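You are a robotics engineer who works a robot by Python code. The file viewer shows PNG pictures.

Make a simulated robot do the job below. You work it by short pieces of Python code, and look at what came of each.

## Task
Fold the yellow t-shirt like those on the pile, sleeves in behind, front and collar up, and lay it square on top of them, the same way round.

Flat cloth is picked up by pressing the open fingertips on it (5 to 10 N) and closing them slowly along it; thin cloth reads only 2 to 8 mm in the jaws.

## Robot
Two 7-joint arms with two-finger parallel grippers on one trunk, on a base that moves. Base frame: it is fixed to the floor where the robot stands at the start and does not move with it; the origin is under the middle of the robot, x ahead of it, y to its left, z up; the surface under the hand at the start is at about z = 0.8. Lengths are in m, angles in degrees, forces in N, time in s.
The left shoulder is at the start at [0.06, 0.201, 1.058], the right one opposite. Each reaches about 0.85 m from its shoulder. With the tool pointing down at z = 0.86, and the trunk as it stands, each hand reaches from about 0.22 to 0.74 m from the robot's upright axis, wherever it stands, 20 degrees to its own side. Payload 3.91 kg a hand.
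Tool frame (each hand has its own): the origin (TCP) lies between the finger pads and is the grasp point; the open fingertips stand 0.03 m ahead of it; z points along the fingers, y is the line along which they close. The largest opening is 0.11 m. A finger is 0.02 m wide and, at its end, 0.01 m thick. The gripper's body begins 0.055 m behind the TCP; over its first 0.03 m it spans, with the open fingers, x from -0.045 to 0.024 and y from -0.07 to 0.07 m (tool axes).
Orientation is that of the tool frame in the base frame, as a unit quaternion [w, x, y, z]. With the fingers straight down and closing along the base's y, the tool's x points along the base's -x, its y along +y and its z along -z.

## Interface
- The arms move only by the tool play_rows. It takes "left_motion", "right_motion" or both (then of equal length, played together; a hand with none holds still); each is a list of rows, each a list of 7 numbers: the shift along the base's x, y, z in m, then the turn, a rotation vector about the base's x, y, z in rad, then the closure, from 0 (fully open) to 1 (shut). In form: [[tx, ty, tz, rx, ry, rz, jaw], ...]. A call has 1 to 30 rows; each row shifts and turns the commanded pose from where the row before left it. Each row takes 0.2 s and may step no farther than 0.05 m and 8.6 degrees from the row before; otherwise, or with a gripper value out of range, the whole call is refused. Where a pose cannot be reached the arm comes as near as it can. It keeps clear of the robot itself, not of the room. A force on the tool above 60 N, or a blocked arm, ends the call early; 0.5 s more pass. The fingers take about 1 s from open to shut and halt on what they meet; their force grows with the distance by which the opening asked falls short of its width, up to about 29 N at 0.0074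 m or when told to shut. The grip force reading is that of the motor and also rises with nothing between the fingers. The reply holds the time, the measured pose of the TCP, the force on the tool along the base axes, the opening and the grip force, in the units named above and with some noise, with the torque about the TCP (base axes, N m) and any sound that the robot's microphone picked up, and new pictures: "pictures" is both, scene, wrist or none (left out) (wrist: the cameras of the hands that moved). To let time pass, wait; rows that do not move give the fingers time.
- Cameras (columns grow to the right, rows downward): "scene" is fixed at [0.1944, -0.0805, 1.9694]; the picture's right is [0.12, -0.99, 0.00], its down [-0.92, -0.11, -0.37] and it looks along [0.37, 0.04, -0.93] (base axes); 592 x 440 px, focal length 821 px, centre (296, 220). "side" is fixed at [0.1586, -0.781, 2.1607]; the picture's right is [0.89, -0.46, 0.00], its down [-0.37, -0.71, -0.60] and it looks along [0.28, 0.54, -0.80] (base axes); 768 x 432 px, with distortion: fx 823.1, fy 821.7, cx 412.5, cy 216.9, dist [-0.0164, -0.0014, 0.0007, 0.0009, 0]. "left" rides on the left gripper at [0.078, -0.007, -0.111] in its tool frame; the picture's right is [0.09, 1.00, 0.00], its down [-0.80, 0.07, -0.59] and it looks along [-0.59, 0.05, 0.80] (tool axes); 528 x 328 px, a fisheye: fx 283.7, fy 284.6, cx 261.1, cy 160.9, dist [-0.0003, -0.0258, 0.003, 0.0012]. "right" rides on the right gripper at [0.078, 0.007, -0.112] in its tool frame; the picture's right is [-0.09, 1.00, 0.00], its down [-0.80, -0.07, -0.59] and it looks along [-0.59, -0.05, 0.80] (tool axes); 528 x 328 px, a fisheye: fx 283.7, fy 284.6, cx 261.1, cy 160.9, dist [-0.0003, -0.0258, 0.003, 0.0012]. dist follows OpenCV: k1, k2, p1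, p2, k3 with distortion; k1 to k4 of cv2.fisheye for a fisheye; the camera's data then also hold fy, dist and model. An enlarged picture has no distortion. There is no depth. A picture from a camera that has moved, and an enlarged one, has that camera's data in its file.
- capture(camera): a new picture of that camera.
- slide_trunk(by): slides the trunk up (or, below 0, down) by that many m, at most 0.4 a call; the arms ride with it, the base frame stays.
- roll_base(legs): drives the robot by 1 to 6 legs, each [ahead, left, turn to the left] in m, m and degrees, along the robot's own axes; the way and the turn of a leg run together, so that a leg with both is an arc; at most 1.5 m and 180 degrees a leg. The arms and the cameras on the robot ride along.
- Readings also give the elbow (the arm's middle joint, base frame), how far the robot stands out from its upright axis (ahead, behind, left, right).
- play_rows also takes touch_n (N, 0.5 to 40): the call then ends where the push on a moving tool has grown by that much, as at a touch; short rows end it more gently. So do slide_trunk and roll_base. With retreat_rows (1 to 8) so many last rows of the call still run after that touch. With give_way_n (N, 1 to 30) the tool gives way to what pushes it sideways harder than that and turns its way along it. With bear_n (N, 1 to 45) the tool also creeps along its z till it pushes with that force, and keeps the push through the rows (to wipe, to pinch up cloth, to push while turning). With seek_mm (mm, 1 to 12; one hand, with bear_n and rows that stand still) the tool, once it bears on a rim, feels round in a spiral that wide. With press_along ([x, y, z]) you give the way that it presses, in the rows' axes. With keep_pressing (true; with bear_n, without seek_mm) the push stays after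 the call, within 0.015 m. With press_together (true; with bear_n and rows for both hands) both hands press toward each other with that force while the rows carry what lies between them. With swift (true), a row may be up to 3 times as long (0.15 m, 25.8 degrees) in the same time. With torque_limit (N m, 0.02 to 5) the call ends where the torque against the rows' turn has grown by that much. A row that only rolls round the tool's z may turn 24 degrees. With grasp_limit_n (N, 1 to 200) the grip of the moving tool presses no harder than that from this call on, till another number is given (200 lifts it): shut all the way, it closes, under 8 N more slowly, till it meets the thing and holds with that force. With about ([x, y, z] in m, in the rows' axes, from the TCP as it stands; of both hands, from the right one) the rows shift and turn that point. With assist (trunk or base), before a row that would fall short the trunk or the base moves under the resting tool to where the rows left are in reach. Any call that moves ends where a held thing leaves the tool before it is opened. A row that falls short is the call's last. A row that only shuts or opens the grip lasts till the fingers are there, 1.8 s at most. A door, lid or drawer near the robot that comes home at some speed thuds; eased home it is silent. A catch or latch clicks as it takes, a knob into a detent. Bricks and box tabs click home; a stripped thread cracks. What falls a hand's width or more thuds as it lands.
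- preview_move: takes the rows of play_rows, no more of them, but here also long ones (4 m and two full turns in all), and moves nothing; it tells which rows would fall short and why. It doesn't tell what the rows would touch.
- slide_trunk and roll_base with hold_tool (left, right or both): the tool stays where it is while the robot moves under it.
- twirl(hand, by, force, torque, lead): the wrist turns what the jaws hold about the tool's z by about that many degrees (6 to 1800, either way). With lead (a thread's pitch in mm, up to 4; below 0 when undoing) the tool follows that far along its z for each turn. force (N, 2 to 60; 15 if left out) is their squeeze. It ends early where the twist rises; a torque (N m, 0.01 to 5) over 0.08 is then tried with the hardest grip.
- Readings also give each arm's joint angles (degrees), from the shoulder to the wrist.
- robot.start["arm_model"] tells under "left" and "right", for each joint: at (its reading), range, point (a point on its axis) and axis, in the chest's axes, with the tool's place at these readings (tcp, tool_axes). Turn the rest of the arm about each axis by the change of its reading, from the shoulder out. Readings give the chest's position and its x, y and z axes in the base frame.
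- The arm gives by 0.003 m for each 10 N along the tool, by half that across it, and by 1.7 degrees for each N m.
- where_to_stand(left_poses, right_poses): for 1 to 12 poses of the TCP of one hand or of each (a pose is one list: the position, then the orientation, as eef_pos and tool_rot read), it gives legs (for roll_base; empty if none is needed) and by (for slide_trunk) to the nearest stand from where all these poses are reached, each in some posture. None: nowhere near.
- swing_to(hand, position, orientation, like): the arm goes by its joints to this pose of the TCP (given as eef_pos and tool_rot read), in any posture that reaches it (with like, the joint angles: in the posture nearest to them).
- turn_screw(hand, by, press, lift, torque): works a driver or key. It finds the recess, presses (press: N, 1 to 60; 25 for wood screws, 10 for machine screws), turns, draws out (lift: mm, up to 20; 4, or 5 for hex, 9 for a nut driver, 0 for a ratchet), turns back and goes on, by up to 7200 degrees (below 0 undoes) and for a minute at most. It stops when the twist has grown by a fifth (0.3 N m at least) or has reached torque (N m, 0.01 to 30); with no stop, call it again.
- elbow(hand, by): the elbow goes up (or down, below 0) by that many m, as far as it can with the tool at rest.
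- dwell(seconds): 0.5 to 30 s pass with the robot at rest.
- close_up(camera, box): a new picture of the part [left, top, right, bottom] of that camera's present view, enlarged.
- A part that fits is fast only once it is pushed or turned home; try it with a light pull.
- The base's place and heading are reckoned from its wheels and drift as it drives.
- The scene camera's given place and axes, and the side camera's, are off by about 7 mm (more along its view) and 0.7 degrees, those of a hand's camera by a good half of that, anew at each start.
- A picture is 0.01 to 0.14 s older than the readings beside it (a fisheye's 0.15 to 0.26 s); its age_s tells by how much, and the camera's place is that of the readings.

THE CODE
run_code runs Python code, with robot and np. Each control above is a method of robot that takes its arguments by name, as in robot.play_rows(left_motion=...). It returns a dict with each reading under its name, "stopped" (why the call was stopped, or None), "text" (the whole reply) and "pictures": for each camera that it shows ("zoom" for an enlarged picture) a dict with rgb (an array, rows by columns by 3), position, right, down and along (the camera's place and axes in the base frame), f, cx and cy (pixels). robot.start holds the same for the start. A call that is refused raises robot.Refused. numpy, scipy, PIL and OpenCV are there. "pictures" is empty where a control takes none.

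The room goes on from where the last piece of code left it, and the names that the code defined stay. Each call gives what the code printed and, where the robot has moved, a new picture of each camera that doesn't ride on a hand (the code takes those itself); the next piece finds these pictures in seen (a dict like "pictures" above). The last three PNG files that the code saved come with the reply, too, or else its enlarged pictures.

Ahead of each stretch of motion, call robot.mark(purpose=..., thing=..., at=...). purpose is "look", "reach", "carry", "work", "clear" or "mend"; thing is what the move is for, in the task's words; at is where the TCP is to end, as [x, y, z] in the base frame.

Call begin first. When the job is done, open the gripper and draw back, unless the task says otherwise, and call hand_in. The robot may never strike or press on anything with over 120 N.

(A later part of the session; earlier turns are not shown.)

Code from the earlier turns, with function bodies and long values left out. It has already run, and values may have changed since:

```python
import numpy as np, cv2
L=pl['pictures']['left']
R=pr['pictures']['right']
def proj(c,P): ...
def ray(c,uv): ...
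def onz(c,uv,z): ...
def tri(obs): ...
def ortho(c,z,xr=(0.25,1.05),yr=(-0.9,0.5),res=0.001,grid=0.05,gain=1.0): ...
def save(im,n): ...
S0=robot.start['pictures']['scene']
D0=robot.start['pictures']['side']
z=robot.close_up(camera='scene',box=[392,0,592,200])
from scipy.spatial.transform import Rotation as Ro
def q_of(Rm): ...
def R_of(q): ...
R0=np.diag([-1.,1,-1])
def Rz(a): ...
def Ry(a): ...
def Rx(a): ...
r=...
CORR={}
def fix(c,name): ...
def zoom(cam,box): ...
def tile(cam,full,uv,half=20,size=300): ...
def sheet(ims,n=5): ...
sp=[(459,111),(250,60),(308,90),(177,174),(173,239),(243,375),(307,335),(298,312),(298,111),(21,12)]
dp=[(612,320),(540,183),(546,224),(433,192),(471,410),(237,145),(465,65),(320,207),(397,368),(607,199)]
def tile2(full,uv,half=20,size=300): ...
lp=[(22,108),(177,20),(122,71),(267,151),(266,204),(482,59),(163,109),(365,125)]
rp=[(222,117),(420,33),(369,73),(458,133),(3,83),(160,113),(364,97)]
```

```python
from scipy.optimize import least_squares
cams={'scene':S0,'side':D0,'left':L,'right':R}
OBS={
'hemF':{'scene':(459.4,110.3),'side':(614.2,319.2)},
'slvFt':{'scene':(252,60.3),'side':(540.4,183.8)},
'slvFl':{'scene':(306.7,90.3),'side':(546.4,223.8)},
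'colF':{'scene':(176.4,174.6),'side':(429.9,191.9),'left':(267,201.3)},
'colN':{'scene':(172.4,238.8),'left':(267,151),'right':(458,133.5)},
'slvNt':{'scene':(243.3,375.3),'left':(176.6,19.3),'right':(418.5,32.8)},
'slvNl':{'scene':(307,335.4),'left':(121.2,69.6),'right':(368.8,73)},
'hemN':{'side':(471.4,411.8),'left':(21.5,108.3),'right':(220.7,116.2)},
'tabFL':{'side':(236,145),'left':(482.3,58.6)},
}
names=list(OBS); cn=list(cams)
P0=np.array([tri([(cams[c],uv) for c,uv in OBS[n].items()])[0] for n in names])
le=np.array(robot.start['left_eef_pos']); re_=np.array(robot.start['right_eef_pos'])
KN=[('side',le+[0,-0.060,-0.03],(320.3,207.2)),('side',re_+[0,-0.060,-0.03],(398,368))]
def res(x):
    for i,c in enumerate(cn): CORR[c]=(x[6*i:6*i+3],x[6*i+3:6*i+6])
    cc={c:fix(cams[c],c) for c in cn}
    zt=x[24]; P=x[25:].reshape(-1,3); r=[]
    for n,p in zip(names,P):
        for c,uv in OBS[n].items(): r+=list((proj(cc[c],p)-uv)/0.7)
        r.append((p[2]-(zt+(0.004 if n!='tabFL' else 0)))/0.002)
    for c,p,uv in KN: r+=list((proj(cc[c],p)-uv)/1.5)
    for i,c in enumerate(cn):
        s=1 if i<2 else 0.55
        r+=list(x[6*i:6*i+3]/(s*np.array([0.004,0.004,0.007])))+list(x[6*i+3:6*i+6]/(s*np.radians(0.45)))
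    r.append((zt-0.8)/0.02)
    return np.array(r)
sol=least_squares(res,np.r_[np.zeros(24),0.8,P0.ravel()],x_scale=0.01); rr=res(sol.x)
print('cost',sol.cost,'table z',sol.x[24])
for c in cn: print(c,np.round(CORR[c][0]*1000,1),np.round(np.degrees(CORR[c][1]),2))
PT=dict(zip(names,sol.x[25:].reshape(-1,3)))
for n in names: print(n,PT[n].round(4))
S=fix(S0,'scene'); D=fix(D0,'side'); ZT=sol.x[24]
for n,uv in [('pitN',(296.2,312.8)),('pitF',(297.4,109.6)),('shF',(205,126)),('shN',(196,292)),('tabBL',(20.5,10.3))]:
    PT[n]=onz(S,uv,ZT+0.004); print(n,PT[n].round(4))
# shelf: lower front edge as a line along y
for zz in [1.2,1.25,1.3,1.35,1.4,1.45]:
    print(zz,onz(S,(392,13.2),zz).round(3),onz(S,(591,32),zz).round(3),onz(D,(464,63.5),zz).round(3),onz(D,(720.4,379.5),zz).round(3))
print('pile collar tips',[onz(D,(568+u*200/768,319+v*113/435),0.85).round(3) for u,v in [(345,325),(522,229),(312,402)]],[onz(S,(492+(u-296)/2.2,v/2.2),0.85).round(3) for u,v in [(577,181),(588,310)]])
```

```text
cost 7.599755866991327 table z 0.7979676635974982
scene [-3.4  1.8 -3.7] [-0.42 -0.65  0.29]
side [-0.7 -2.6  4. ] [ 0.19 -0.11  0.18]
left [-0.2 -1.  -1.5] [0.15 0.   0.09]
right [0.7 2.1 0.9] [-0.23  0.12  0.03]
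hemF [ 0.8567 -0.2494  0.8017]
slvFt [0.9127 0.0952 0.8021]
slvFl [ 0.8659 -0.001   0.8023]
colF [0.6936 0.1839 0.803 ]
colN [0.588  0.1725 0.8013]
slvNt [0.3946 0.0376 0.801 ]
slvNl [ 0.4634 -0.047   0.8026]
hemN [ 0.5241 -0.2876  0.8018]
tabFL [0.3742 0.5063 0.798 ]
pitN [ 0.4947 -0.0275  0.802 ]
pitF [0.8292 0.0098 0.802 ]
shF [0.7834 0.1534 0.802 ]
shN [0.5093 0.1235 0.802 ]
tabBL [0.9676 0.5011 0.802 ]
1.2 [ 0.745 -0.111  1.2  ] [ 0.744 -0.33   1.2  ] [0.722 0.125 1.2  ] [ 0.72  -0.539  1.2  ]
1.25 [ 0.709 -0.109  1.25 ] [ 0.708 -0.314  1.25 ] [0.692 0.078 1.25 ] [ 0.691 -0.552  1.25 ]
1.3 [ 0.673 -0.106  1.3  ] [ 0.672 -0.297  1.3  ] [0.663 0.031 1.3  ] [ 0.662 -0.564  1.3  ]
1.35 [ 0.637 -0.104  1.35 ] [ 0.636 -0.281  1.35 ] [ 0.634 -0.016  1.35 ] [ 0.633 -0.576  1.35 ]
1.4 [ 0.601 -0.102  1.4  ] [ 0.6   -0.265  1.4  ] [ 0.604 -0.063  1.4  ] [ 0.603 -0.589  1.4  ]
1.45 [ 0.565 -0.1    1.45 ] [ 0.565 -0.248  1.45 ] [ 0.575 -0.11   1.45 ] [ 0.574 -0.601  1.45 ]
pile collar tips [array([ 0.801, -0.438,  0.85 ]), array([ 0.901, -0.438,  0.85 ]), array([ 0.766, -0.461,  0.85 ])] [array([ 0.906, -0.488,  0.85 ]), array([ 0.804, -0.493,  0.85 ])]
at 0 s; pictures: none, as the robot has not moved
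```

```python
zs=zoom('scene',[492,50,592,200]); zd=zoom('side',[640,360,768,432])
a=np.clip(zs['rgb']*2.0,0,255).astype(np.uint8); b=np.clip(zd['rgb']*2.0,0,255).astype(np.uint8)
save(a,'z1.png'); save(b,'z2.png')
ZS=fix(zs,'scene'); ZD=fix(zd,'side')
for zz in [0.75,0.8,0.85,0.9]:
    print(zz,[onz(D,(u*400/768,180+(v-0)*252/435 if False else 180+v*252/435),zz).round(3)[:2] for u,v in [(300,140),(355,215),(415,360),(425,435)]])
zt_=fix(zoom('side',[0,180,400,432]),'side')
for zz in [0.75,0.8,0.85,0.9]:
    print(zz,[onz(zt_,(u,v),zz).round(3)[:2] for u,v in [(300,140),(355,215),(415,360),(425,435)]])
print('base',[onz(zt_,(u,v),0.3).round(3)[:2] for u,v in [(425,370),(470,395),(485,430)]])
AM=robot.start['arm_model']
def fk(side,q):
    m=AM[side]; Rm=np.eye(3); t=np.zeros(3); pts=[]; axs=[]
    for i in range(7):
        p=np.array(m['point'][i]); a=np.array(m['axis'][i]); a=a/np.linalg.norm(a)
        pts.append(Rm@p+t); axs.append(Rm@a)
        Ri=Ro.from_rotvec(a*np.radians(q[i]-m['at'][i])).as_matrix()
        t=Rm@(p-Ri@p)+t; Rm=Rm@Ri
    return Rm@np.array(m['tcp'])+t, Rm@np.array(m['tool_axes']).T, np.array(pts), np.array(axs)
def ik(side,p,Rt,q0,base=(0,0,0),cz=1.0577,it=80):
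    Rb=Rz(base[2]); pc=Rb.T@(np.array(p)-[base[0],base[1],cz]); Rc=Rb.T@Rt
    q=np.array(q0,float); rg=np.array(AM[side]['range'])
    for k in range(it):
        t,Rm,pts,axs=fk(side,q)
        e=np.r_[pc-t,0.3*Ro.from_matrix(Rc@Rm.T).as_rotvec()]
        if np.linalg.norm(e)<2e-4: break
        J=np.vstack([np.cross(axs,t-pts).T,0.3*axs.T])
        dq=np.degrees(J.T@np.linalg.solve(J@J.T+1e-4*np.eye(6),e))
        dq*=min(1,10/np.abs(dq).max()); q=np.clip(q+dq,rg[:,0]+2,rg[:,1]-2)
    return q,np.linalg.norm(e),(Rb@pts.T).T+[base[0],base[1],cz]
O=np.array([0.6904,-0.2685,0]); AX=6.4
U=Rz(AX)@[1,0,0]; V=Rz(AX)@[0,1,0]
def sh(u,v,z=0.83): return O+u*U+v*V+[0,0,z]
for n in PT: print(n,round((PT[n]-O)@U,4),round((PT[n]-O)@V,4))
qL=AM['left']['at']; qR=AM['right']['at']
for base in [(0.15,-0.08,0),(0.17,-0.08,0),(0.17,-0.1,-5)]:
    print(base)
    for side,q0,yaws,pp in [('left',qL,[AX-90,AX+90],[(-0.24,0.32),(0.07,0.32),(0.24,0.32)]),('right',qR,[AX-90,AX+90],[(-0.16,0.02),(0,0.02),(0.16,0.02)])]:
        for yw in yaws:
            for u,v in pp:
                q,e,pts=ik(side,sh(u,v),Rz(yw)@R0,q0,base); print(side,yw,u,v,q.round(0),round(e,4),pts[3].round(2))
```

```text
0.75 [array([0.124, 0.321]), array([0.144, 0.192]), array([ 0.139, -0.011]), array([ 0.119, -0.096])]
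0.8 [array([0.125, 0.282]), array([0.145, 0.158]), array([ 0.14 , -0.038]), array([ 0.121, -0.12 ])]
0.85 [array([0.126, 0.243]), array([0.145, 0.123]), array([ 0.141, -0.065]), array([ 0.122, -0.144])]
0.9 [array([0.128, 0.204]), array([0.146, 0.089]), array([ 0.142, -0.092]), array([ 0.124, -0.168])]
0.75 [array([0.152, 0.305]), array([0.177, 0.174]), array([ 0.176, -0.031]), array([ 0.156, -0.116])]
0.8 [array([0.152, 0.267]), array([0.177, 0.14 ]), array([ 0.175, -0.057]), array([ 0.156, -0.14 ])]
0.85 [array([0.153, 0.229]), array([0.176, 0.107]), array([ 0.175, -0.084]), array([ 0.156, -0.163])]
0.9 [array([0.153, 0.19 ]), array([0.175, 0.073]), array([ 0.174, -0.11 ]), array([ 0.156, -0.187])]
base [array([0.188, 0.186]), array([0.231, 0.121]), array([0.231, 0.063])]
hemF 0.1674 0.0004
slvFt 0.2615 0.3367
slvFl 0.2043 0.2463
colF 0.0536 0.4492
colN -0.0526 0.4497
slvNt -0.2598 0.3372
slvNl -0.2009 0.2454
hemN -0.1674 -0.0004
tabFL -0.2279 0.8052
pitN -0.1676 0.2613
pitF 0.169 0.261
shF 0.1395 0.4089
shN -0.1363 0.4098
tabBL 0.3612 0.7339
(0.15, -0.08, 0)
left -83.6 -0.24 0.32 [-25.  41.  -3. 139. -63.  19.   2.] 0.0 [0.41 0.12 1.33]
left -83.6 0.07 0.32 [  2.  61.  13.  74. -39.  56. -53.] 0.0 [0.5  0.19 1.21]
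left -83.6 0.24 0.32 [ -6. 107.  13.   4. -34. 109. -94.] 0.3279 [0.53 0.06 0.98]
left 96.4 -0.24 0.32 [-42.  43. -22. 139. -20.  10. 142.] 0.0 [0.38 0.06 1.34]
left 96.4 0.07 0.32 [-16.  61. -18.  74.  -6.  49. 107.] 0.0 [0.49 0.1  1.24]
left 96.4 0.24 0.32 [  1. 107. -14.   4.  -7. 113.  97.] 0.3364 [0.53 0.09 0.96]
right -83.6 -0.16 0.02 [-11.  39. -11. 121. -32.  25. 115.] 0.0 [ 0.42 -0.33  1.32]
right -83.6 0 0.02 [ -7.  54.  -7.  85. -20.  45. 102.] 0.0001 [ 0.48 -0.32  1.26]
right -83.6 0.16 0.02 [ -4.  84.  -4.  19. -16.  78.  91.] 0.0 [ 0.54 -0.27  1.1 ]
right 96.4 -0.16 0.02 [  7.  39.  10. 121. -54.  33. -47.] 0.0001 [ 0.42 -0.4   1.3 ]
right 96.4 0 0.02 [  9.  55.  18.  85. -46.  53. -62.] 0.0001 [ 0.48 -0.39  1.22]
right 96.4 0.16 0.02 [ -0.  85.  21.  19. -42.  81. -85.] 0.0 [ 0.55 -0.29  1.09]
(0.17, -0.08, 0)
left -83.6 -0.24 0.32 [-30.  41.  -6. 142. -68.  16.   9.] 0.0001 [0.42 0.11 1.34]
left -83.6 0.07 0.32 [  2.  58.  13.  79. -40.  53. -51.] 0.0 [0.51 0.19 1.22]
left -83.6 0.24 0.32 [ -5. 100.  14.   4. -34.  96. -86.] 0.1708 [0.56 0.07 1.01]
left 96.4 -0.24 0.32 [-45.  44. -22. 142. -22.   7. 146.] 0.0 [0.39 0.05 1.34]
left 96.4 0.07 0.32 [-17.  59. -18.  79.  -6.  46. 108.] 0.0 [0.5  0.1  1.25]
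left 96.4 0.24 0.32 [ -1. 100. -15.   4.  -6.  99.  99.] 0.18 [0.56 0.09 1.  ]
right -83.6 -0.16 0.02 [-11.  38. -12. 125. -35.  22. 118.] 0.0 [ 0.43 -0.33  1.32]
right -83.6 0 0.02 [ -8.  52.  -8.  90. -21.  42. 103.] 0.0 [ 0.49 -0.32  1.27]
right -83.6 0.16 0.02 [ -5.  77.  -5.  34. -16.  71.  93.] 0.0 [ 0.56 -0.28  1.14]
right 96.4 -0.16 0.02 [  6.  37.   8. 125. -56.  31. -44.] 0.0 [ 0.43 -0.39  1.3 ]
right 96.4 0 0.02 [  9.  53.  17.  90. -46.  50. -60.] 0.0 [ 0.5  -0.39  1.24]
right 96.4 0.16 0.02 [  2.  78.  21.  34. -42.  74. -80.] 0.0001 [ 0.56 -0.32  1.12]
(0.17, -0.1, -5)
left -83.6 -0.24 0.32 [-30.  38. -16. 147. -79.   9.  18.] 0.0001 [0.43 0.07 1.34]
left -83.6 0.07 0.32 [  8.  53.  11.  85. -39.  50. -53.] 0.0 [0.52 0.18 1.24]
left -83.6 0.24 0.32 [  5.  87.  13.   9. -33.  84. -79.] 0.0001 [0.58 0.1  1.07]
left 96.4 -0.24 0.32 [-41.  41. -28. 147. -28.   2. 148.] 0.0002 [0.41 0.03 1.35]
left 96.4 0.07 0.32 [-11.  54. -20.  85.  -6.  43. 105.] 0.0 [0.51 0.09 1.26]
left 96.4 0.24 0.32 [  3.  87. -17.   9.  -3.  83.  98.] 0.0001 [0.58 0.09 1.07]
right -83.6 -0.16 0.02 [-18.  42.  -9. 121. -33.  25. 120.] 0.0 [ 0.42 -0.35  1.32]
right -83.6 0 0.02 [-14.  57.  -6.  85. -22.  45. 105.] 0.0 [ 0.48 -0.33  1.26]
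right -83.6 0.16 0.02 [-11.  87.  -3.  19. -17.  78.  93.] 0.0001 [ 0.55 -0.28  1.1 ]
right 96.4 -0.16 0.02 [  0.  42.  12. 121. -56.  34. -41.] 0.0 [ 0.43 -0.41  1.29]
right 96.4 0 0.02 [  3.  58.  20.  85. -48.  54. -58.] 0.0 [ 0.49 -0.4   1.22]
right 96.4 0.16 0.02 [ -7.  88.  23.  19. -43.  81. -83.] 0.0002 [ 0.55 -0.3   1.09]
at 0 s; pictures: z1.png, z2.png
```

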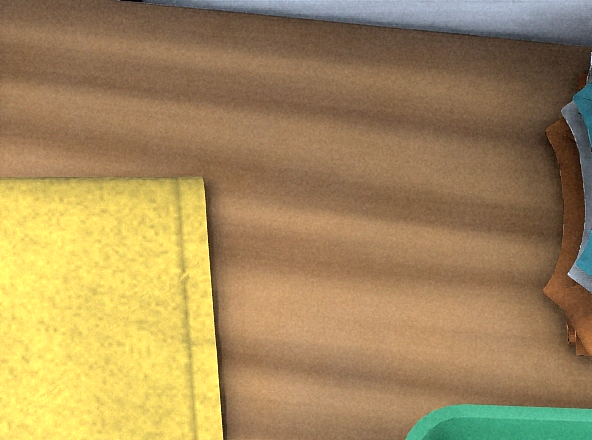

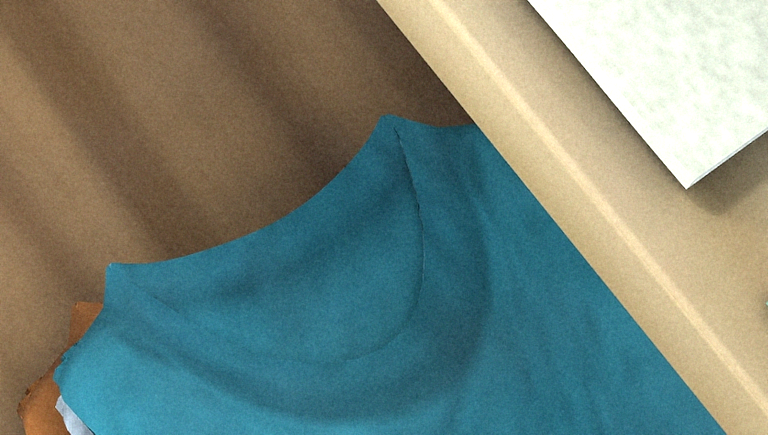

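```python
print('teal far tip',tri([(ZS,(573,98)),(ZD,(386,115))]))
print('teal near tip',tri([(ZS,(578,266)),(ZD,(109,263))]))
print('orange near tip',tri([(ZS,(544,290)),(ZD,(76,302))]))
for zz in [0.83,0.85,0.86]:
    print(zz,'teal corner',onz(ZD,(54,375),zz).round(3),onz(ZD,(62,395),zz).round(3),onz(ZD,(93,434),zz).round(3))
print('orange tips',onz(ZS,(545,130),0.812).round(3),onz(ZS,(544,290),0.812).round(3),'corner',onz(ZS,(576,354),0.805).round(3),onz(ZD,(17,412),0.81).round(3))
Rr=fix(R,'right'); Ll=fix(L,'left')
for zz in [0.84,0.86,0.88,0.9]:
    print(zz,'tray rim',onz(S,(560,188),zz).round(3),onz(S,(527,215),zz).round(3),'side',onz(D,(577,388),zz).round(3),onz(D,(520,418),zz).round(3),onz(D,(610,418),zz).round(3),'right',onz(Rr,(161,130),zz).round(3),onz(Rr,(100,75),zz).round(3),onz(Rr,(5,120),zz).round(3))
```

```text
teal far tip (array([ 0.90375733, -0.43722601,  0.84294738]), [array([ 0. , -1.8]), array([-2.3,  1.8])])
teal near tip (array([ 0.80180133, -0.43798558,  0.84570584]), [array([ 0.1, -2. ]), array([-2.6,  1.9])])
orange near tip (array([ 0.80640059, -0.43276768,  0.80513535]), [array([-0. , -0.4]), array([-0.3,  0.1])])
0.83 teal corner [ 0.775 -0.454  0.83 ] [ 0.774 -0.46   0.83 ] [ 0.774 -0.473  0.83 ]
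0.85 teal corner [ 0.766 -0.459  0.85 ] [ 0.765 -0.465  0.85 ] [ 0.765 -0.478  0.85 ]
0.86 teal corner [ 0.762 -0.461  0.86 ] [ 0.76  -0.467  0.86 ] [ 0.761 -0.48   0.86 ]
orange tips [ 0.9   -0.432  0.812] [ 0.803 -0.431  0.812] corner [ 0.77  -0.449  0.805] [ 0.768 -0.453  0.81 ]
0.84 tray rim [ 0.72  -0.399  0.84 ] [ 0.671 -0.351  0.84 ] side [ 0.699 -0.347  0.84 ] [ 0.581 -0.349  0.84 ] [ 0.717 -0.419  0.84 ] right [ 0.517 -0.379  0.84 ] [ 0.409 -0.455  0.84 ] [ 0.439 -0.743  0.84 ]
0.86 tray rim [ 0.711 -0.393  0.86 ] [ 0.662 -0.346  0.86 ] side [ 0.691 -0.354  0.86 ] [ 0.575 -0.356  0.86 ] [ 0.709 -0.425  0.86 ] right [ 0.506 -0.37   0.86 ] [ 0.404 -0.442  0.86 ] [ 0.433 -0.714  0.86 ]
0.88 tray rim [ 0.701 -0.387  0.88 ] [ 0.654 -0.341  0.88 ] side [ 0.682 -0.361  0.88 ] [ 0.569 -0.362  0.88 ] [ 0.7  -0.43  0.88] right [ 0.495 -0.36   0.88 ] [ 0.399 -0.428  0.88 ] [ 0.426 -0.685  0.88 ]
0.9 tray rim [ 0.692 -0.382  0.9  ] [ 0.645 -0.336  0.9  ] side [ 0.674 -0.367  0.9  ] [ 0.562 -0.368  0.9  ] [ 0.692 -0.436  0.9  ] right [ 0.484 -0.351  0.9  ] [ 0.394 -0.415  0.9  ] [ 0.419 -0.656  0.9  ]
at 0 s; pictures: none, as the robot has not moved
```

```python
robot.mark(purpose='reach',thing='yellow t-shirt',at=[0.425,0.035,0.83])
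ST=robot.roll_base(legs=[[0.11,-0.09,0]])
print(ST['text'])
c=ST['pictures']['scene']; print(c['position'],c['along'])
R1=fix(robot.capture(camera='right')['pictures']['right'],'right')
save(ortho(R1,0.84,xr=(0.3,1.0),yr=(-0.9,0.2),gain=1.4),'o3.png')
```

```text
time: 1.9
left_eef_pos: [0.5322, 0.0607, 1.0527]
left_tool_rot: [-0.001, 0.0, 1.0, 0.0]
left_contact_force: [-0.2, 0.0, 0.1]
left_wrist_torque: [-0.01, -0.03, 0.0]
left_grip_width: 0.11
left_gripper_force: 0.1
left_joint angles: [-16.1, 18.2, 2.8, 100.8, -21.3, 69.2, 27.9]
left_elbow: [0.273, 0.197, 1.37]
right_eef_pos: [0.5032, -0.2992, 1.098]
right_tool_rot: [-0.001, 0.001, 1.0, 0.0]
right_contact_force: [-0.2, 0.0, 0.1]
right_wrist_torque: [-0.01, -0.03, 0.01]
right_grip_width: 0.11
right_gripper_force: 0.0
right_joint angles: [-2.3, 7.4, 11.5, 101.5, -21.5, 77.1, 19.7]
right_elbow: [0.215, -0.401, 1.373]
trunk travel left (down, up): [-0.502, 0.088]
robot x, y, heading: [0.1127, -0.0891, -0.2]
stands out: [0.47, 0.29, 0.35, 0.38]
chest position: [0.113, -0.0868, 1.0577]
chest axes: [[1.0, 0.0, -0.0015], [0.0, 1.0, 0.0002], [0.0015, -0.0002, 1.0]]
[ 0.1944 -0.0805  1.9694] [ 0.3654  0.0431 -0.9299]
at 2 s; pictures: scene, side, o3.png
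```

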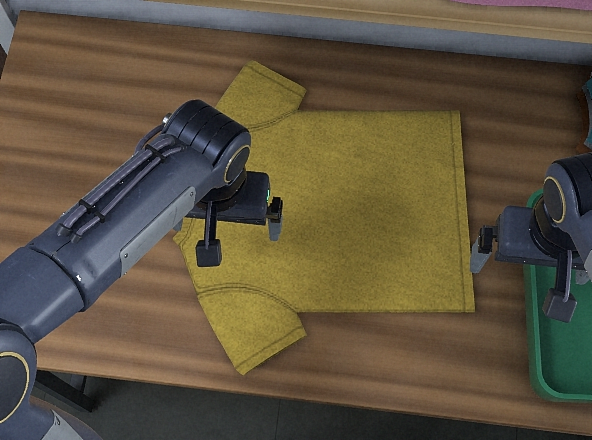

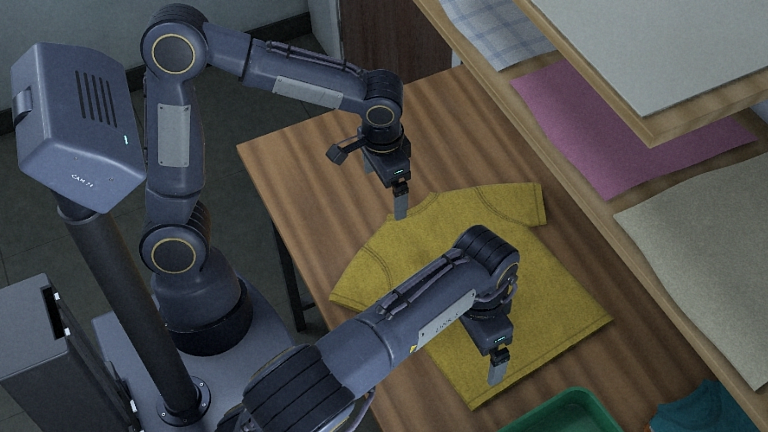

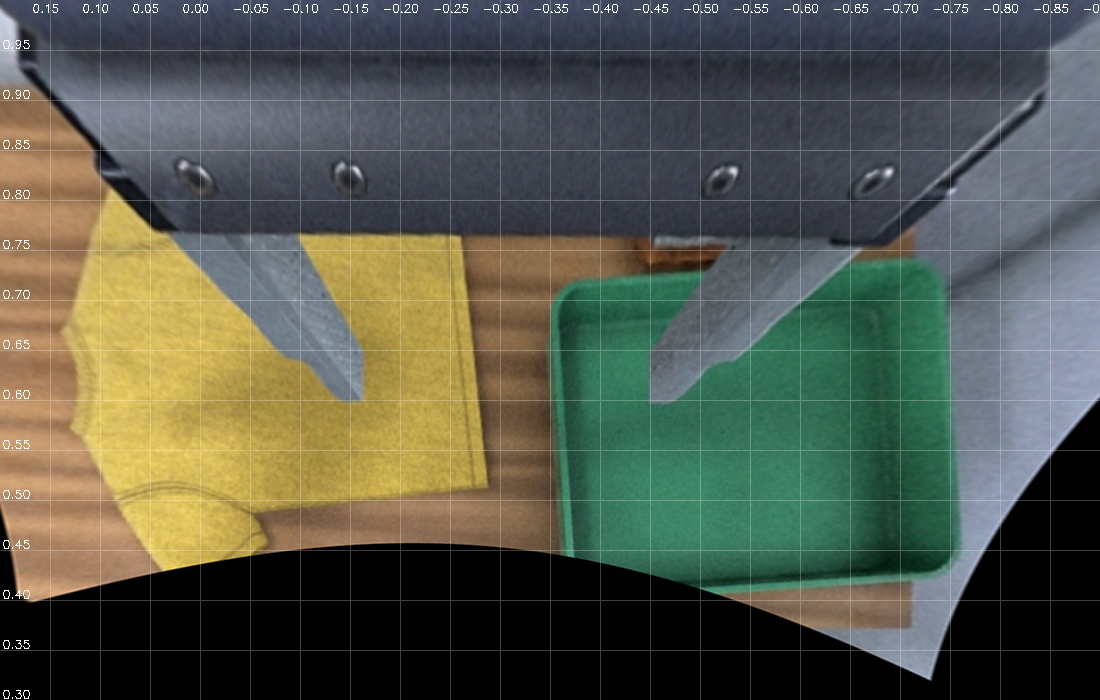

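```python
from scipy.spatial.transform import Slerp
from scipy.interpolate import PchipInterpolator
JAW={'left':0.0,'right':0.0}
def jw(w): return float(np.clip(1-w/0.11,0,1))
def pose(side): return np.array(ST[side+'_eef_pos'],float),R_of(ST[side+'_tool_rot'])
def rows_from(side,Ps,Rs,Js,start=None):
    p,Rm=start if start is not None else pose(side); out=[]
    for P,Q,j in zip(Ps,Rs,Js):
        out.append([float(a) for a in np.r_[P-p,Ro.from_matrix(Q@Rm.T).as_rotvec(),j]]); p,Rm=P,Q
    return out
def ease(s): return s*s*(3-2*s)*0.6+0.4*s
def path(side,wps,n,start=None,jaw=None):
    # wps: list of (t in 0..1, position, R, jaw)
    p,Rm=start if start is not None else pose(side)
    ts=[0]+[w[0] for w in wps]; Ps=np.array([p]+[w[1] for w in wps]); Rs=Ro.from_matrix([Rm]+[w[2] for w in wps]); Js=[JAW[side] if jaw is None else jaw]+[w[3] for w in wps]
    s=np.clip(ease(np.arange(1,n+1)/n),0,1)
    return PchipInterpolator(ts,Ps)(s),Slerp(ts,Rs)(s).as_matrix(),np.interp(s,ts,Js)
def brief(r):
    print('t',r['time'],'stopped',r['stopped'])
    for s in ('left','right'):
        p=np.array(r[s+'_eef_pos']); Rm=R_of(r[s+'_tool_rot'])
        print(s,p,'uv',round((p-O)@U,4),round((p-O)@V,4),'z_t',Rm[:,2].round(3),'F',r[s+'_contact_force'],'w',r[s+'_grip_width'],'g',r[s+'_gripper_force'],'q',r[s+'_joint angles'],'elb',r[s+'_elbow'])
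    known=('time','left_','right_','trunk travel','robot x','stands out','chest')
    for l in r['text'].split('\n'):
        if not l.startswith(known): print('  >',l)
def mk(plan):
    kw={}
    for s,pl in plan.items():
        rw=rows_from(s,*pl); a=np.array(rw)
        assert np.linalg.norm(a[:,:3],axis=1).max()<=0.05 and np.degrees(np.linalg.norm(a[:,3:6],axis=1)).max()<=8.6,(s,np.linalg.norm(a[:,:3],axis=1).max(),np.degrees(np.linalg.norm(a[:,3:6],axis=1)).max())
        kw[s+'_motion']=rw
    return kw
def prev(plan):
    t=robot.preview_move(**mk(plan))['text']; print('preview:',t); return t
def go(plan,**opt):
    global ST
    kw=mk(plan); r=robot.play_rows(**kw,**opt); ST=r
    for s in plan: JAW[s]=kw[s+'_motion'][-1][6]
    brief(r); return r
RL=Rz(AX-90)@R0; RR=Rz(AX+90)@R0
gL=sh(-0.2335,0.331,0.858); gR=sh(-0.1445,0.024,0.858)
pL,_=pose('left'); pR,_=pose('right')
plan={'left':path('left',[(0.8,gL+[0.005,0,0.035],RL,jw(0.04)),(1,gL,RL,jw(0.04))],18),
      'right':path('right',[(0.85,gR+[0,0,0.035],RR,jw(0.036)),(1,gR,RR,jw(0.036))],18)}
try: prev(plan)
except AssertionError as e:
    print(e)
    plan={'left':path('left',[(1,gL,RL,jw(0.04))],16),'right':path('right',[(1,gR,RR,jw(0.036))],16)}
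    prev(plan)
```

```text
preview: every row is in reach
at 2 s; pictures: scene, side
```

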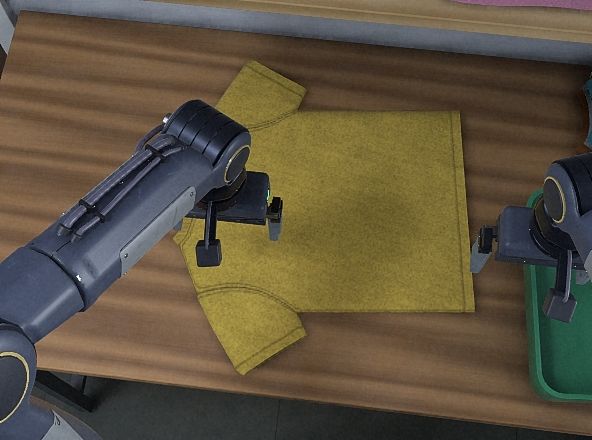

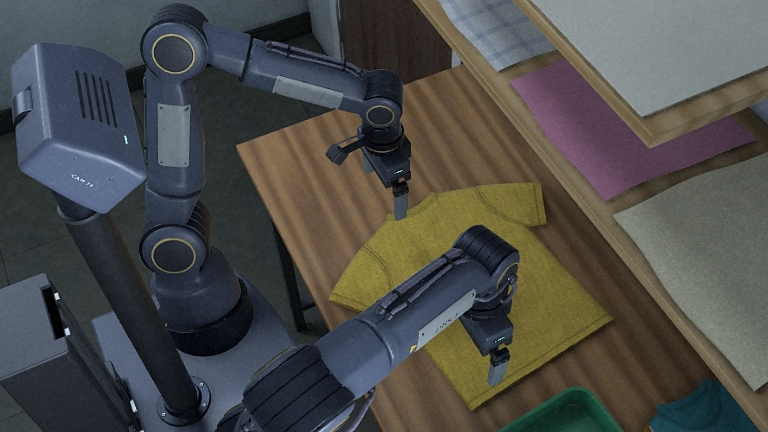

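```python
robot.mark(purpose='reach',thing='yellow t-shirt, near sleeve and hem corner',at=[float(a) for a in sh(-0.2335,0.331,0.83)])
r=go(plan)
def handview(side,z=0.802,half=0.08,res=0.0003,ctr=None):
    c=fix(robot.capture(camera=side)['pictures'][side],side)
    p,Rm=pose(side); w=ST[side+'_grip_width']; tip=p+0.03*Rm[:,2]
    ctr=tip if ctr is None else ctr
    xr=(ctr[0]-half,ctr[0]+half); yr=(ctr[1]-half,ctr[1]+half)
    im=ortho(c,z,xr,yr,res,grid=0.02)
    for sg in (-1,1):
        q=[tip+sg*Rm[:,1]*(w/2+a)+Rm[:,0]*b for a,b in [(0,-.01),(0,.01),(.01,.01),(.01,-.01)]]
        cv2.polylines(im,[np.int32([[(yr[1]-k[1])/res,(xr[1]-k[0])/res] for k in q])],True,(255,0,0),1)
    raw=cv2.resize(c['rgb'],None,fx=im.shape[0]/328,fy=im.shape[0]/328,interpolation=cv2.INTER_CUBIC)
    return np.hstack([im,raw[:im.shape[0]]]),c
def hands(n='h.png',**k):
    a,cl=handview('left',**k); b,cr=handview('right',**k); save(np.vstack([a,b]),n); return cl,cr
cl,cr=hands()
```

```text
t 6.5 stopped None
left [0.4212 0.0344 0.8585] uv -0.2338 0.331 z_t [-0.001  0.001 -1.   ] F [0.0, 0.1, 0.1] w 0.0418 g 0.0 q [-12.5, 33.7, 5.6, 132.9, -50.4, 29.5, -18.5] elb [0.355, 0.173, 1.336]
right [ 0.5432 -0.2601  0.8585] uv -0.1453 0.0248 z_t [-0.003 -0.    -1.   ] F [0.2, 0.0, 0.2] w 0.037 g 0.1 q [7.6, 39.6, 15.3, 110.4, -46.5, 43.1, -53.6] elb [0.385, -0.404, 1.293]
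  > left joints allow a turn about the tool's z of: [170.0, -300.0]
  > right joints allow a turn about the tool's z of: [320.0, -130.0]
at 6 s; pictures: scene, side, h.png
```

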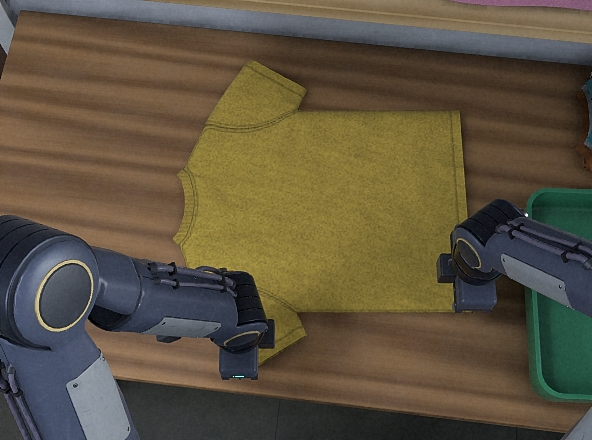

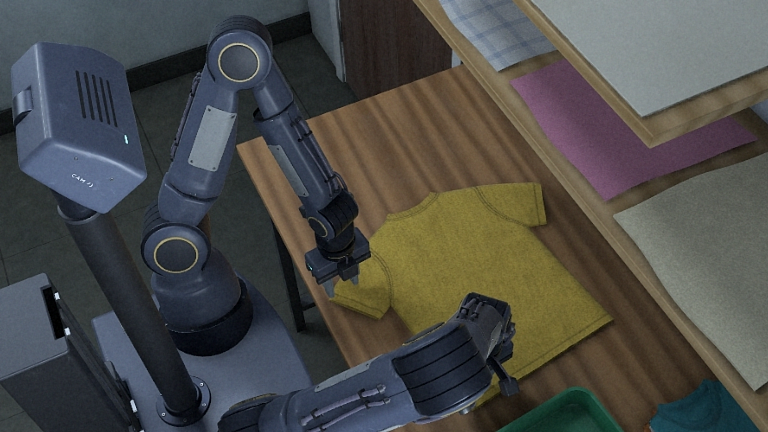

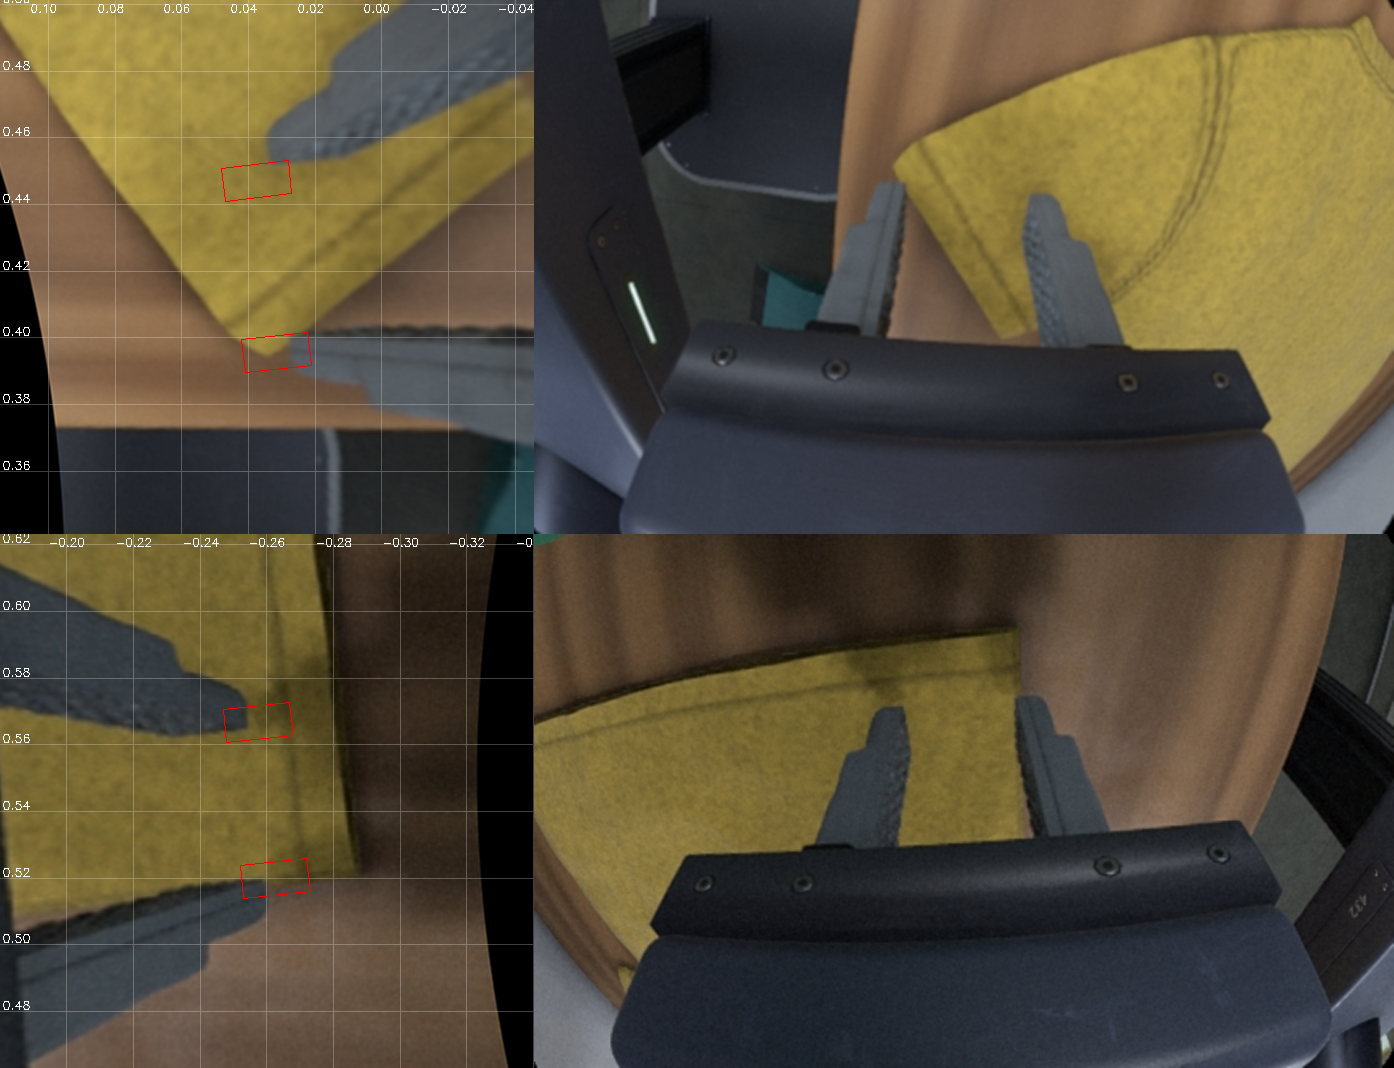

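```python
print('teal thing on floor',[onz(cl,((790-534)/1.628,300/1.628),zz).round(2) for zz in (0,0.2,0.3)])
gL=sh(-0.2315,0.332,0.8335); gR=sh(-0.1445,0.022,0.8335)
r=go({'left':path('left',[(1,gL,RL,JAW['left'])],3),'right':path('right',[(1,gR,RR,JAW['right'])],3)})
def bear(sides,n=5,f=7):
    global ST
    ST=robot.play_rows(**{s+'_motion':[[0,0,0,0,0,0,JAW[s]]]*n for s in sides},bear_n=f); brief(ST)
def pinch(dirs,n=10,pre=4,f=7,post=2,**opt):
    # dirs: side -> total shift of the TCP while closing
    global ST
    kw={}
    for s,d in dirs.items():
        j0=JAW[s]; rw=[[0,0,0,0,0,0,j0]]*pre
        for k in range(1,n+1):
            dd=np.array(d)/n if k>1 else np.zeros(3)
            rw.append([float(a) for a in dd]+[0,0,0,float(j0+(1-j0)*k/n)])
        rw+=[[0,0,0,0,0,0,1.0]]*post
        kw[s+'_motion']=rw; JAW[s]=1.0
    ST=robot.play_rows(**kw,bear_n=f,**opt); brief(ST)
pinch({'left':U*0.019,'right':U*0.017},pre=6)
cl,cr=hands()
```

```text
teal thing on floor [array([ 0.09, -0.81, -0.  ]), array([ 0.16, -0.62,  0.2 ]), array([ 0.19, -0.53,  0.3 ])]
t 8.3 stopped None
left [0.4227 0.0362 0.8337] uv -0.2321 0.3326 z_t [-0.001 -0.007 -1.   ] F [0.0, 0.0, 0.5] w 0.039 g 0.1 q [-13.8, 38.5, 1.2, 132.7, -56.0, 24.0, -14.3] elb [0.376, 0.158, 1.324]
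right [ 0.5443 -0.263   0.8339] uv -0.1446 0.0218 z_t [-0.     0.003 -1.   ] F [0.0, 0.0, 0.3] w 0.0359 g 0.0 q [7.7, 42.9, 13.2, 110.3, -49.3, 39.5, -52.5] elb [0.399, -0.402, 1.28]
  > left joints allow a turn about the tool's z of: [170.0, -300.0]
  > right joints allow a turn about the tool's z of: [320.0, -130.0]
t 12.4 stopped None
left [0.4388 0.0372 0.8322] uv -0.216 0.3318 z_t [ 0.003  0.    -1.   ] F [-2.9, -1.4, 9.8] w 0.0038 g 29.2 q [-12.0, 39.5, 2.1, 129.7, -54.7, 25.8, -17.3] elb [0.382, 0.162, 1.318]
right [ 0.558  -0.2616  0.8321] uv -0.1308 0.0216 z_t [ 0.004  0.004 -1.   ] F [-2.0, 0.2, 7.2] w 0.0042 g 19.0 q [7.8, 44.5, 13.5, 107.3, -48.9, 40.5, -53.8] elb [0.406, -0.401, 1.274]
  > left joints allow a turn about the tool's z of: [170.0, -300.0]
  > right joints allow a turn about the tool's z of: [320.0, -130.0]
at 12 s; pictures: scene, side, h.png
```

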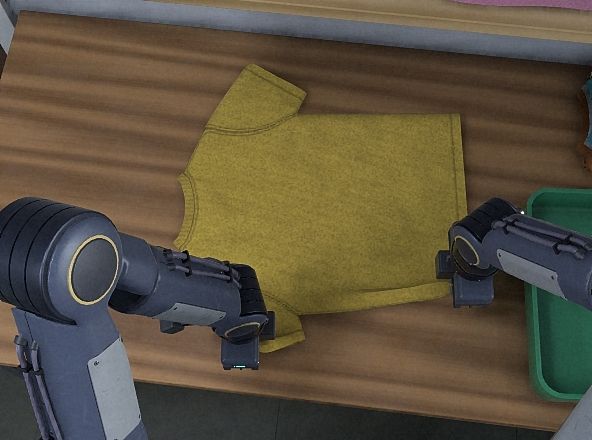

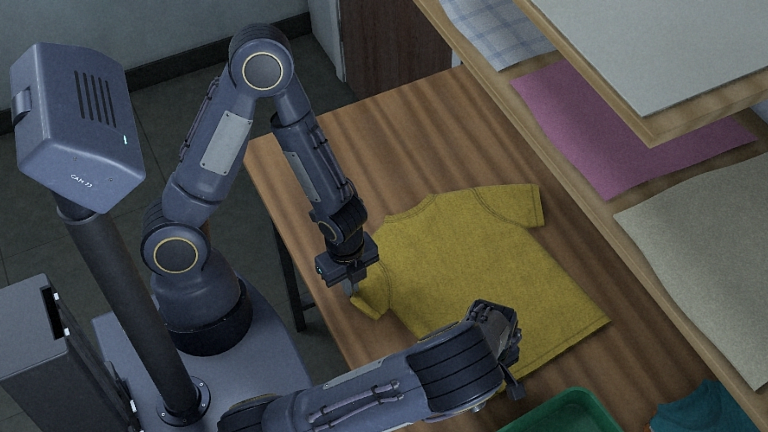

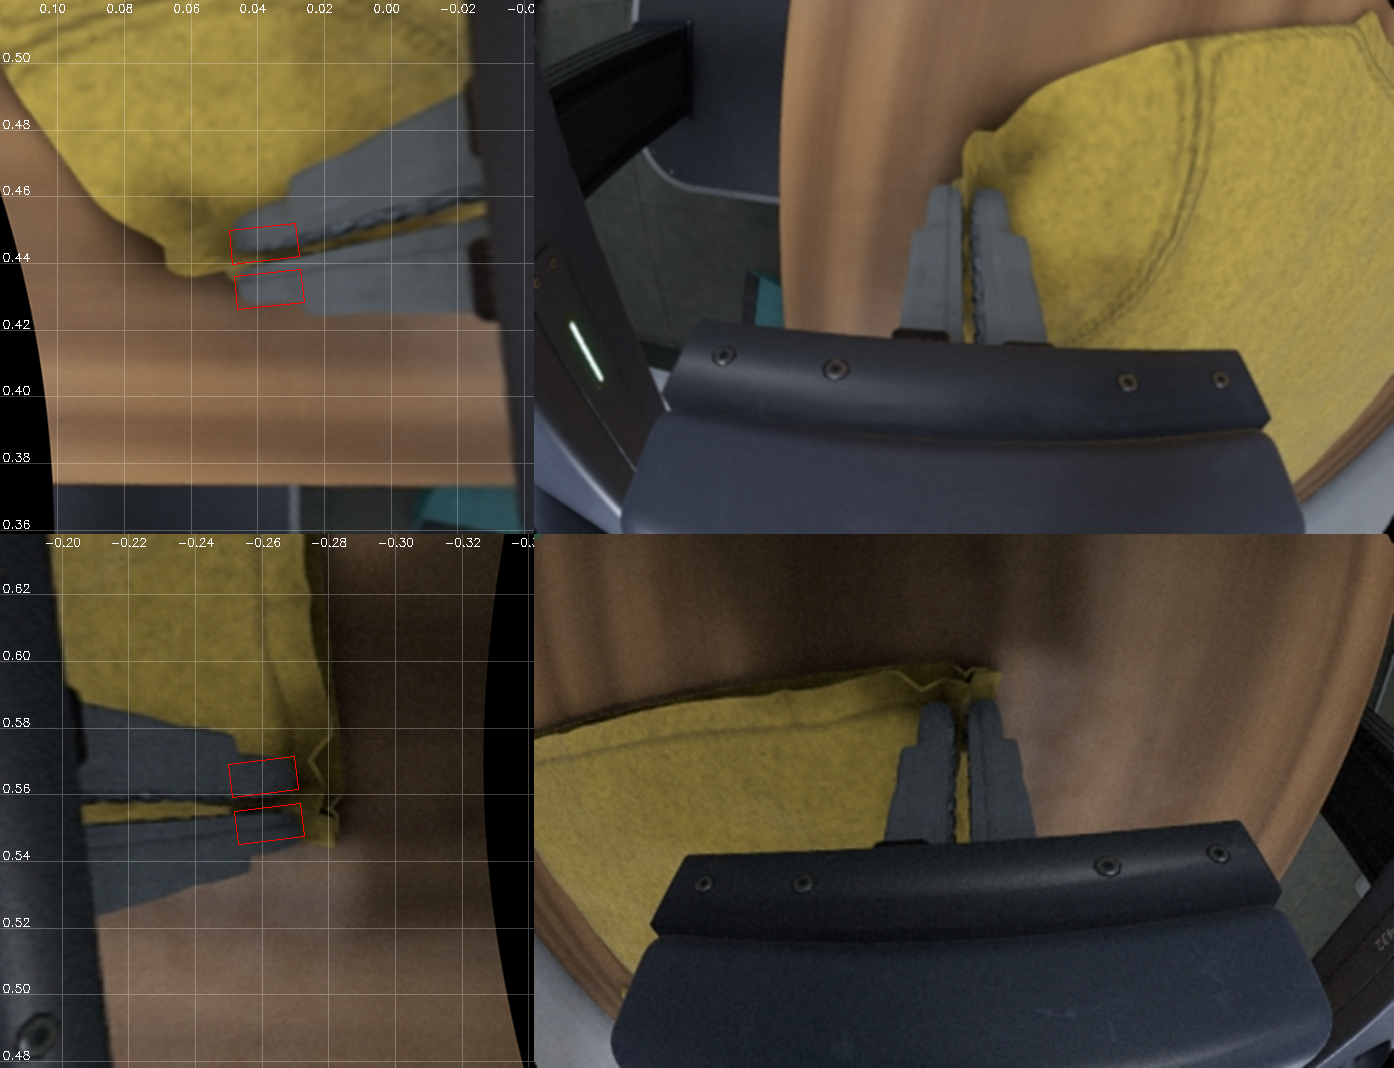

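```python
def rotV(a): return Ro.from_rotvec(V*np.radians(a)).as_matrix()   # a>0: top of the tool leans toward +U
def tip_of(side):
    p,Rm=pose(side); return p+0.03*Rm[:,2]
def arc(t0,t1,h,Rb,a0,a1,ss,rot=rotV):
    Ps=[];Rs=[]
    for s in ss:
        w=0.5*s+0.5*(1-np.cos(np.pi*s))/2
        t=t0+(t1-t0)*w+np.array([0,0,h*np.sin(np.pi*s)**0.9 if 0<s<1 else 0])
        Rm=rot(a0+(a1-a0)*s)@Rb; Ps.append(t-0.03*Rm[:,2]); Rs.append(Rm)
    return np.array(Ps),np.array(Rs),[1.0]*len(ss)
tL0,tR0=tip_of('left'),tip_of('right')
tL1=sh(0.031,0.332,0.816); tR1=sh(-0.052,0.0216,0.816)
ss=ease(np.arange(1,17)/16)
full={'left':arc(tL0,tL1,0.088,RL,0,30,ss),'right':arc(tR0,tR1,0.030,RR,0,30,ss)}
t=prev(full)
if 'every row is in reach' in t:
    robot.mark(purpose='work',thing='yellow t-shirt, fold near side in',at=[float(a) for a in full['left'][0][-1]])
    r=go({s:tuple(a[:9] for a in full[s]) for s in full})
    cl,cr=hands()
    zz=zoom('side',[290,170,630,420]); save(np.clip(zz['rgb']*1.4,0,255).astype(np.uint8),'z1.png')
    zz=zoom('scene',[150,120,490,380]); save(zz['rgb'],'z2.png')
```

```text
preview: every row is in reach
t 14.8 stopped None
left [0.5964 0.0561 0.9222] uv -0.0572 0.3331 z_t [-0.299 -0.038 -0.954] F [-0.3, 0.1, -0.4] w 0.0036 g 28.9 q [2.7, 47.4, 17.3, 82.3, -26.7, 75.4, -56.8] elb [0.42, 0.204, 1.269]
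right [ 0.6153 -0.2552  0.8662] uv -0.0731 0.0216 z_t [-0.298 -0.034 -0.954] F [-0.1, 0.1, 0.2] w 0.004 g 17.9 q [6.5, 55.1, 18.2, 78.4, -35.1, 73.9, -68.7] elb [0.447, -0.384, 1.229]
  > left joints allow a turn about the tool's z of: [130.0, -290.0]
  > right joints allow a turn about the tool's z of: [300.0, -120.0]
at 18 s; pictures: scene, side, h.png, z1.png, z2.png
```

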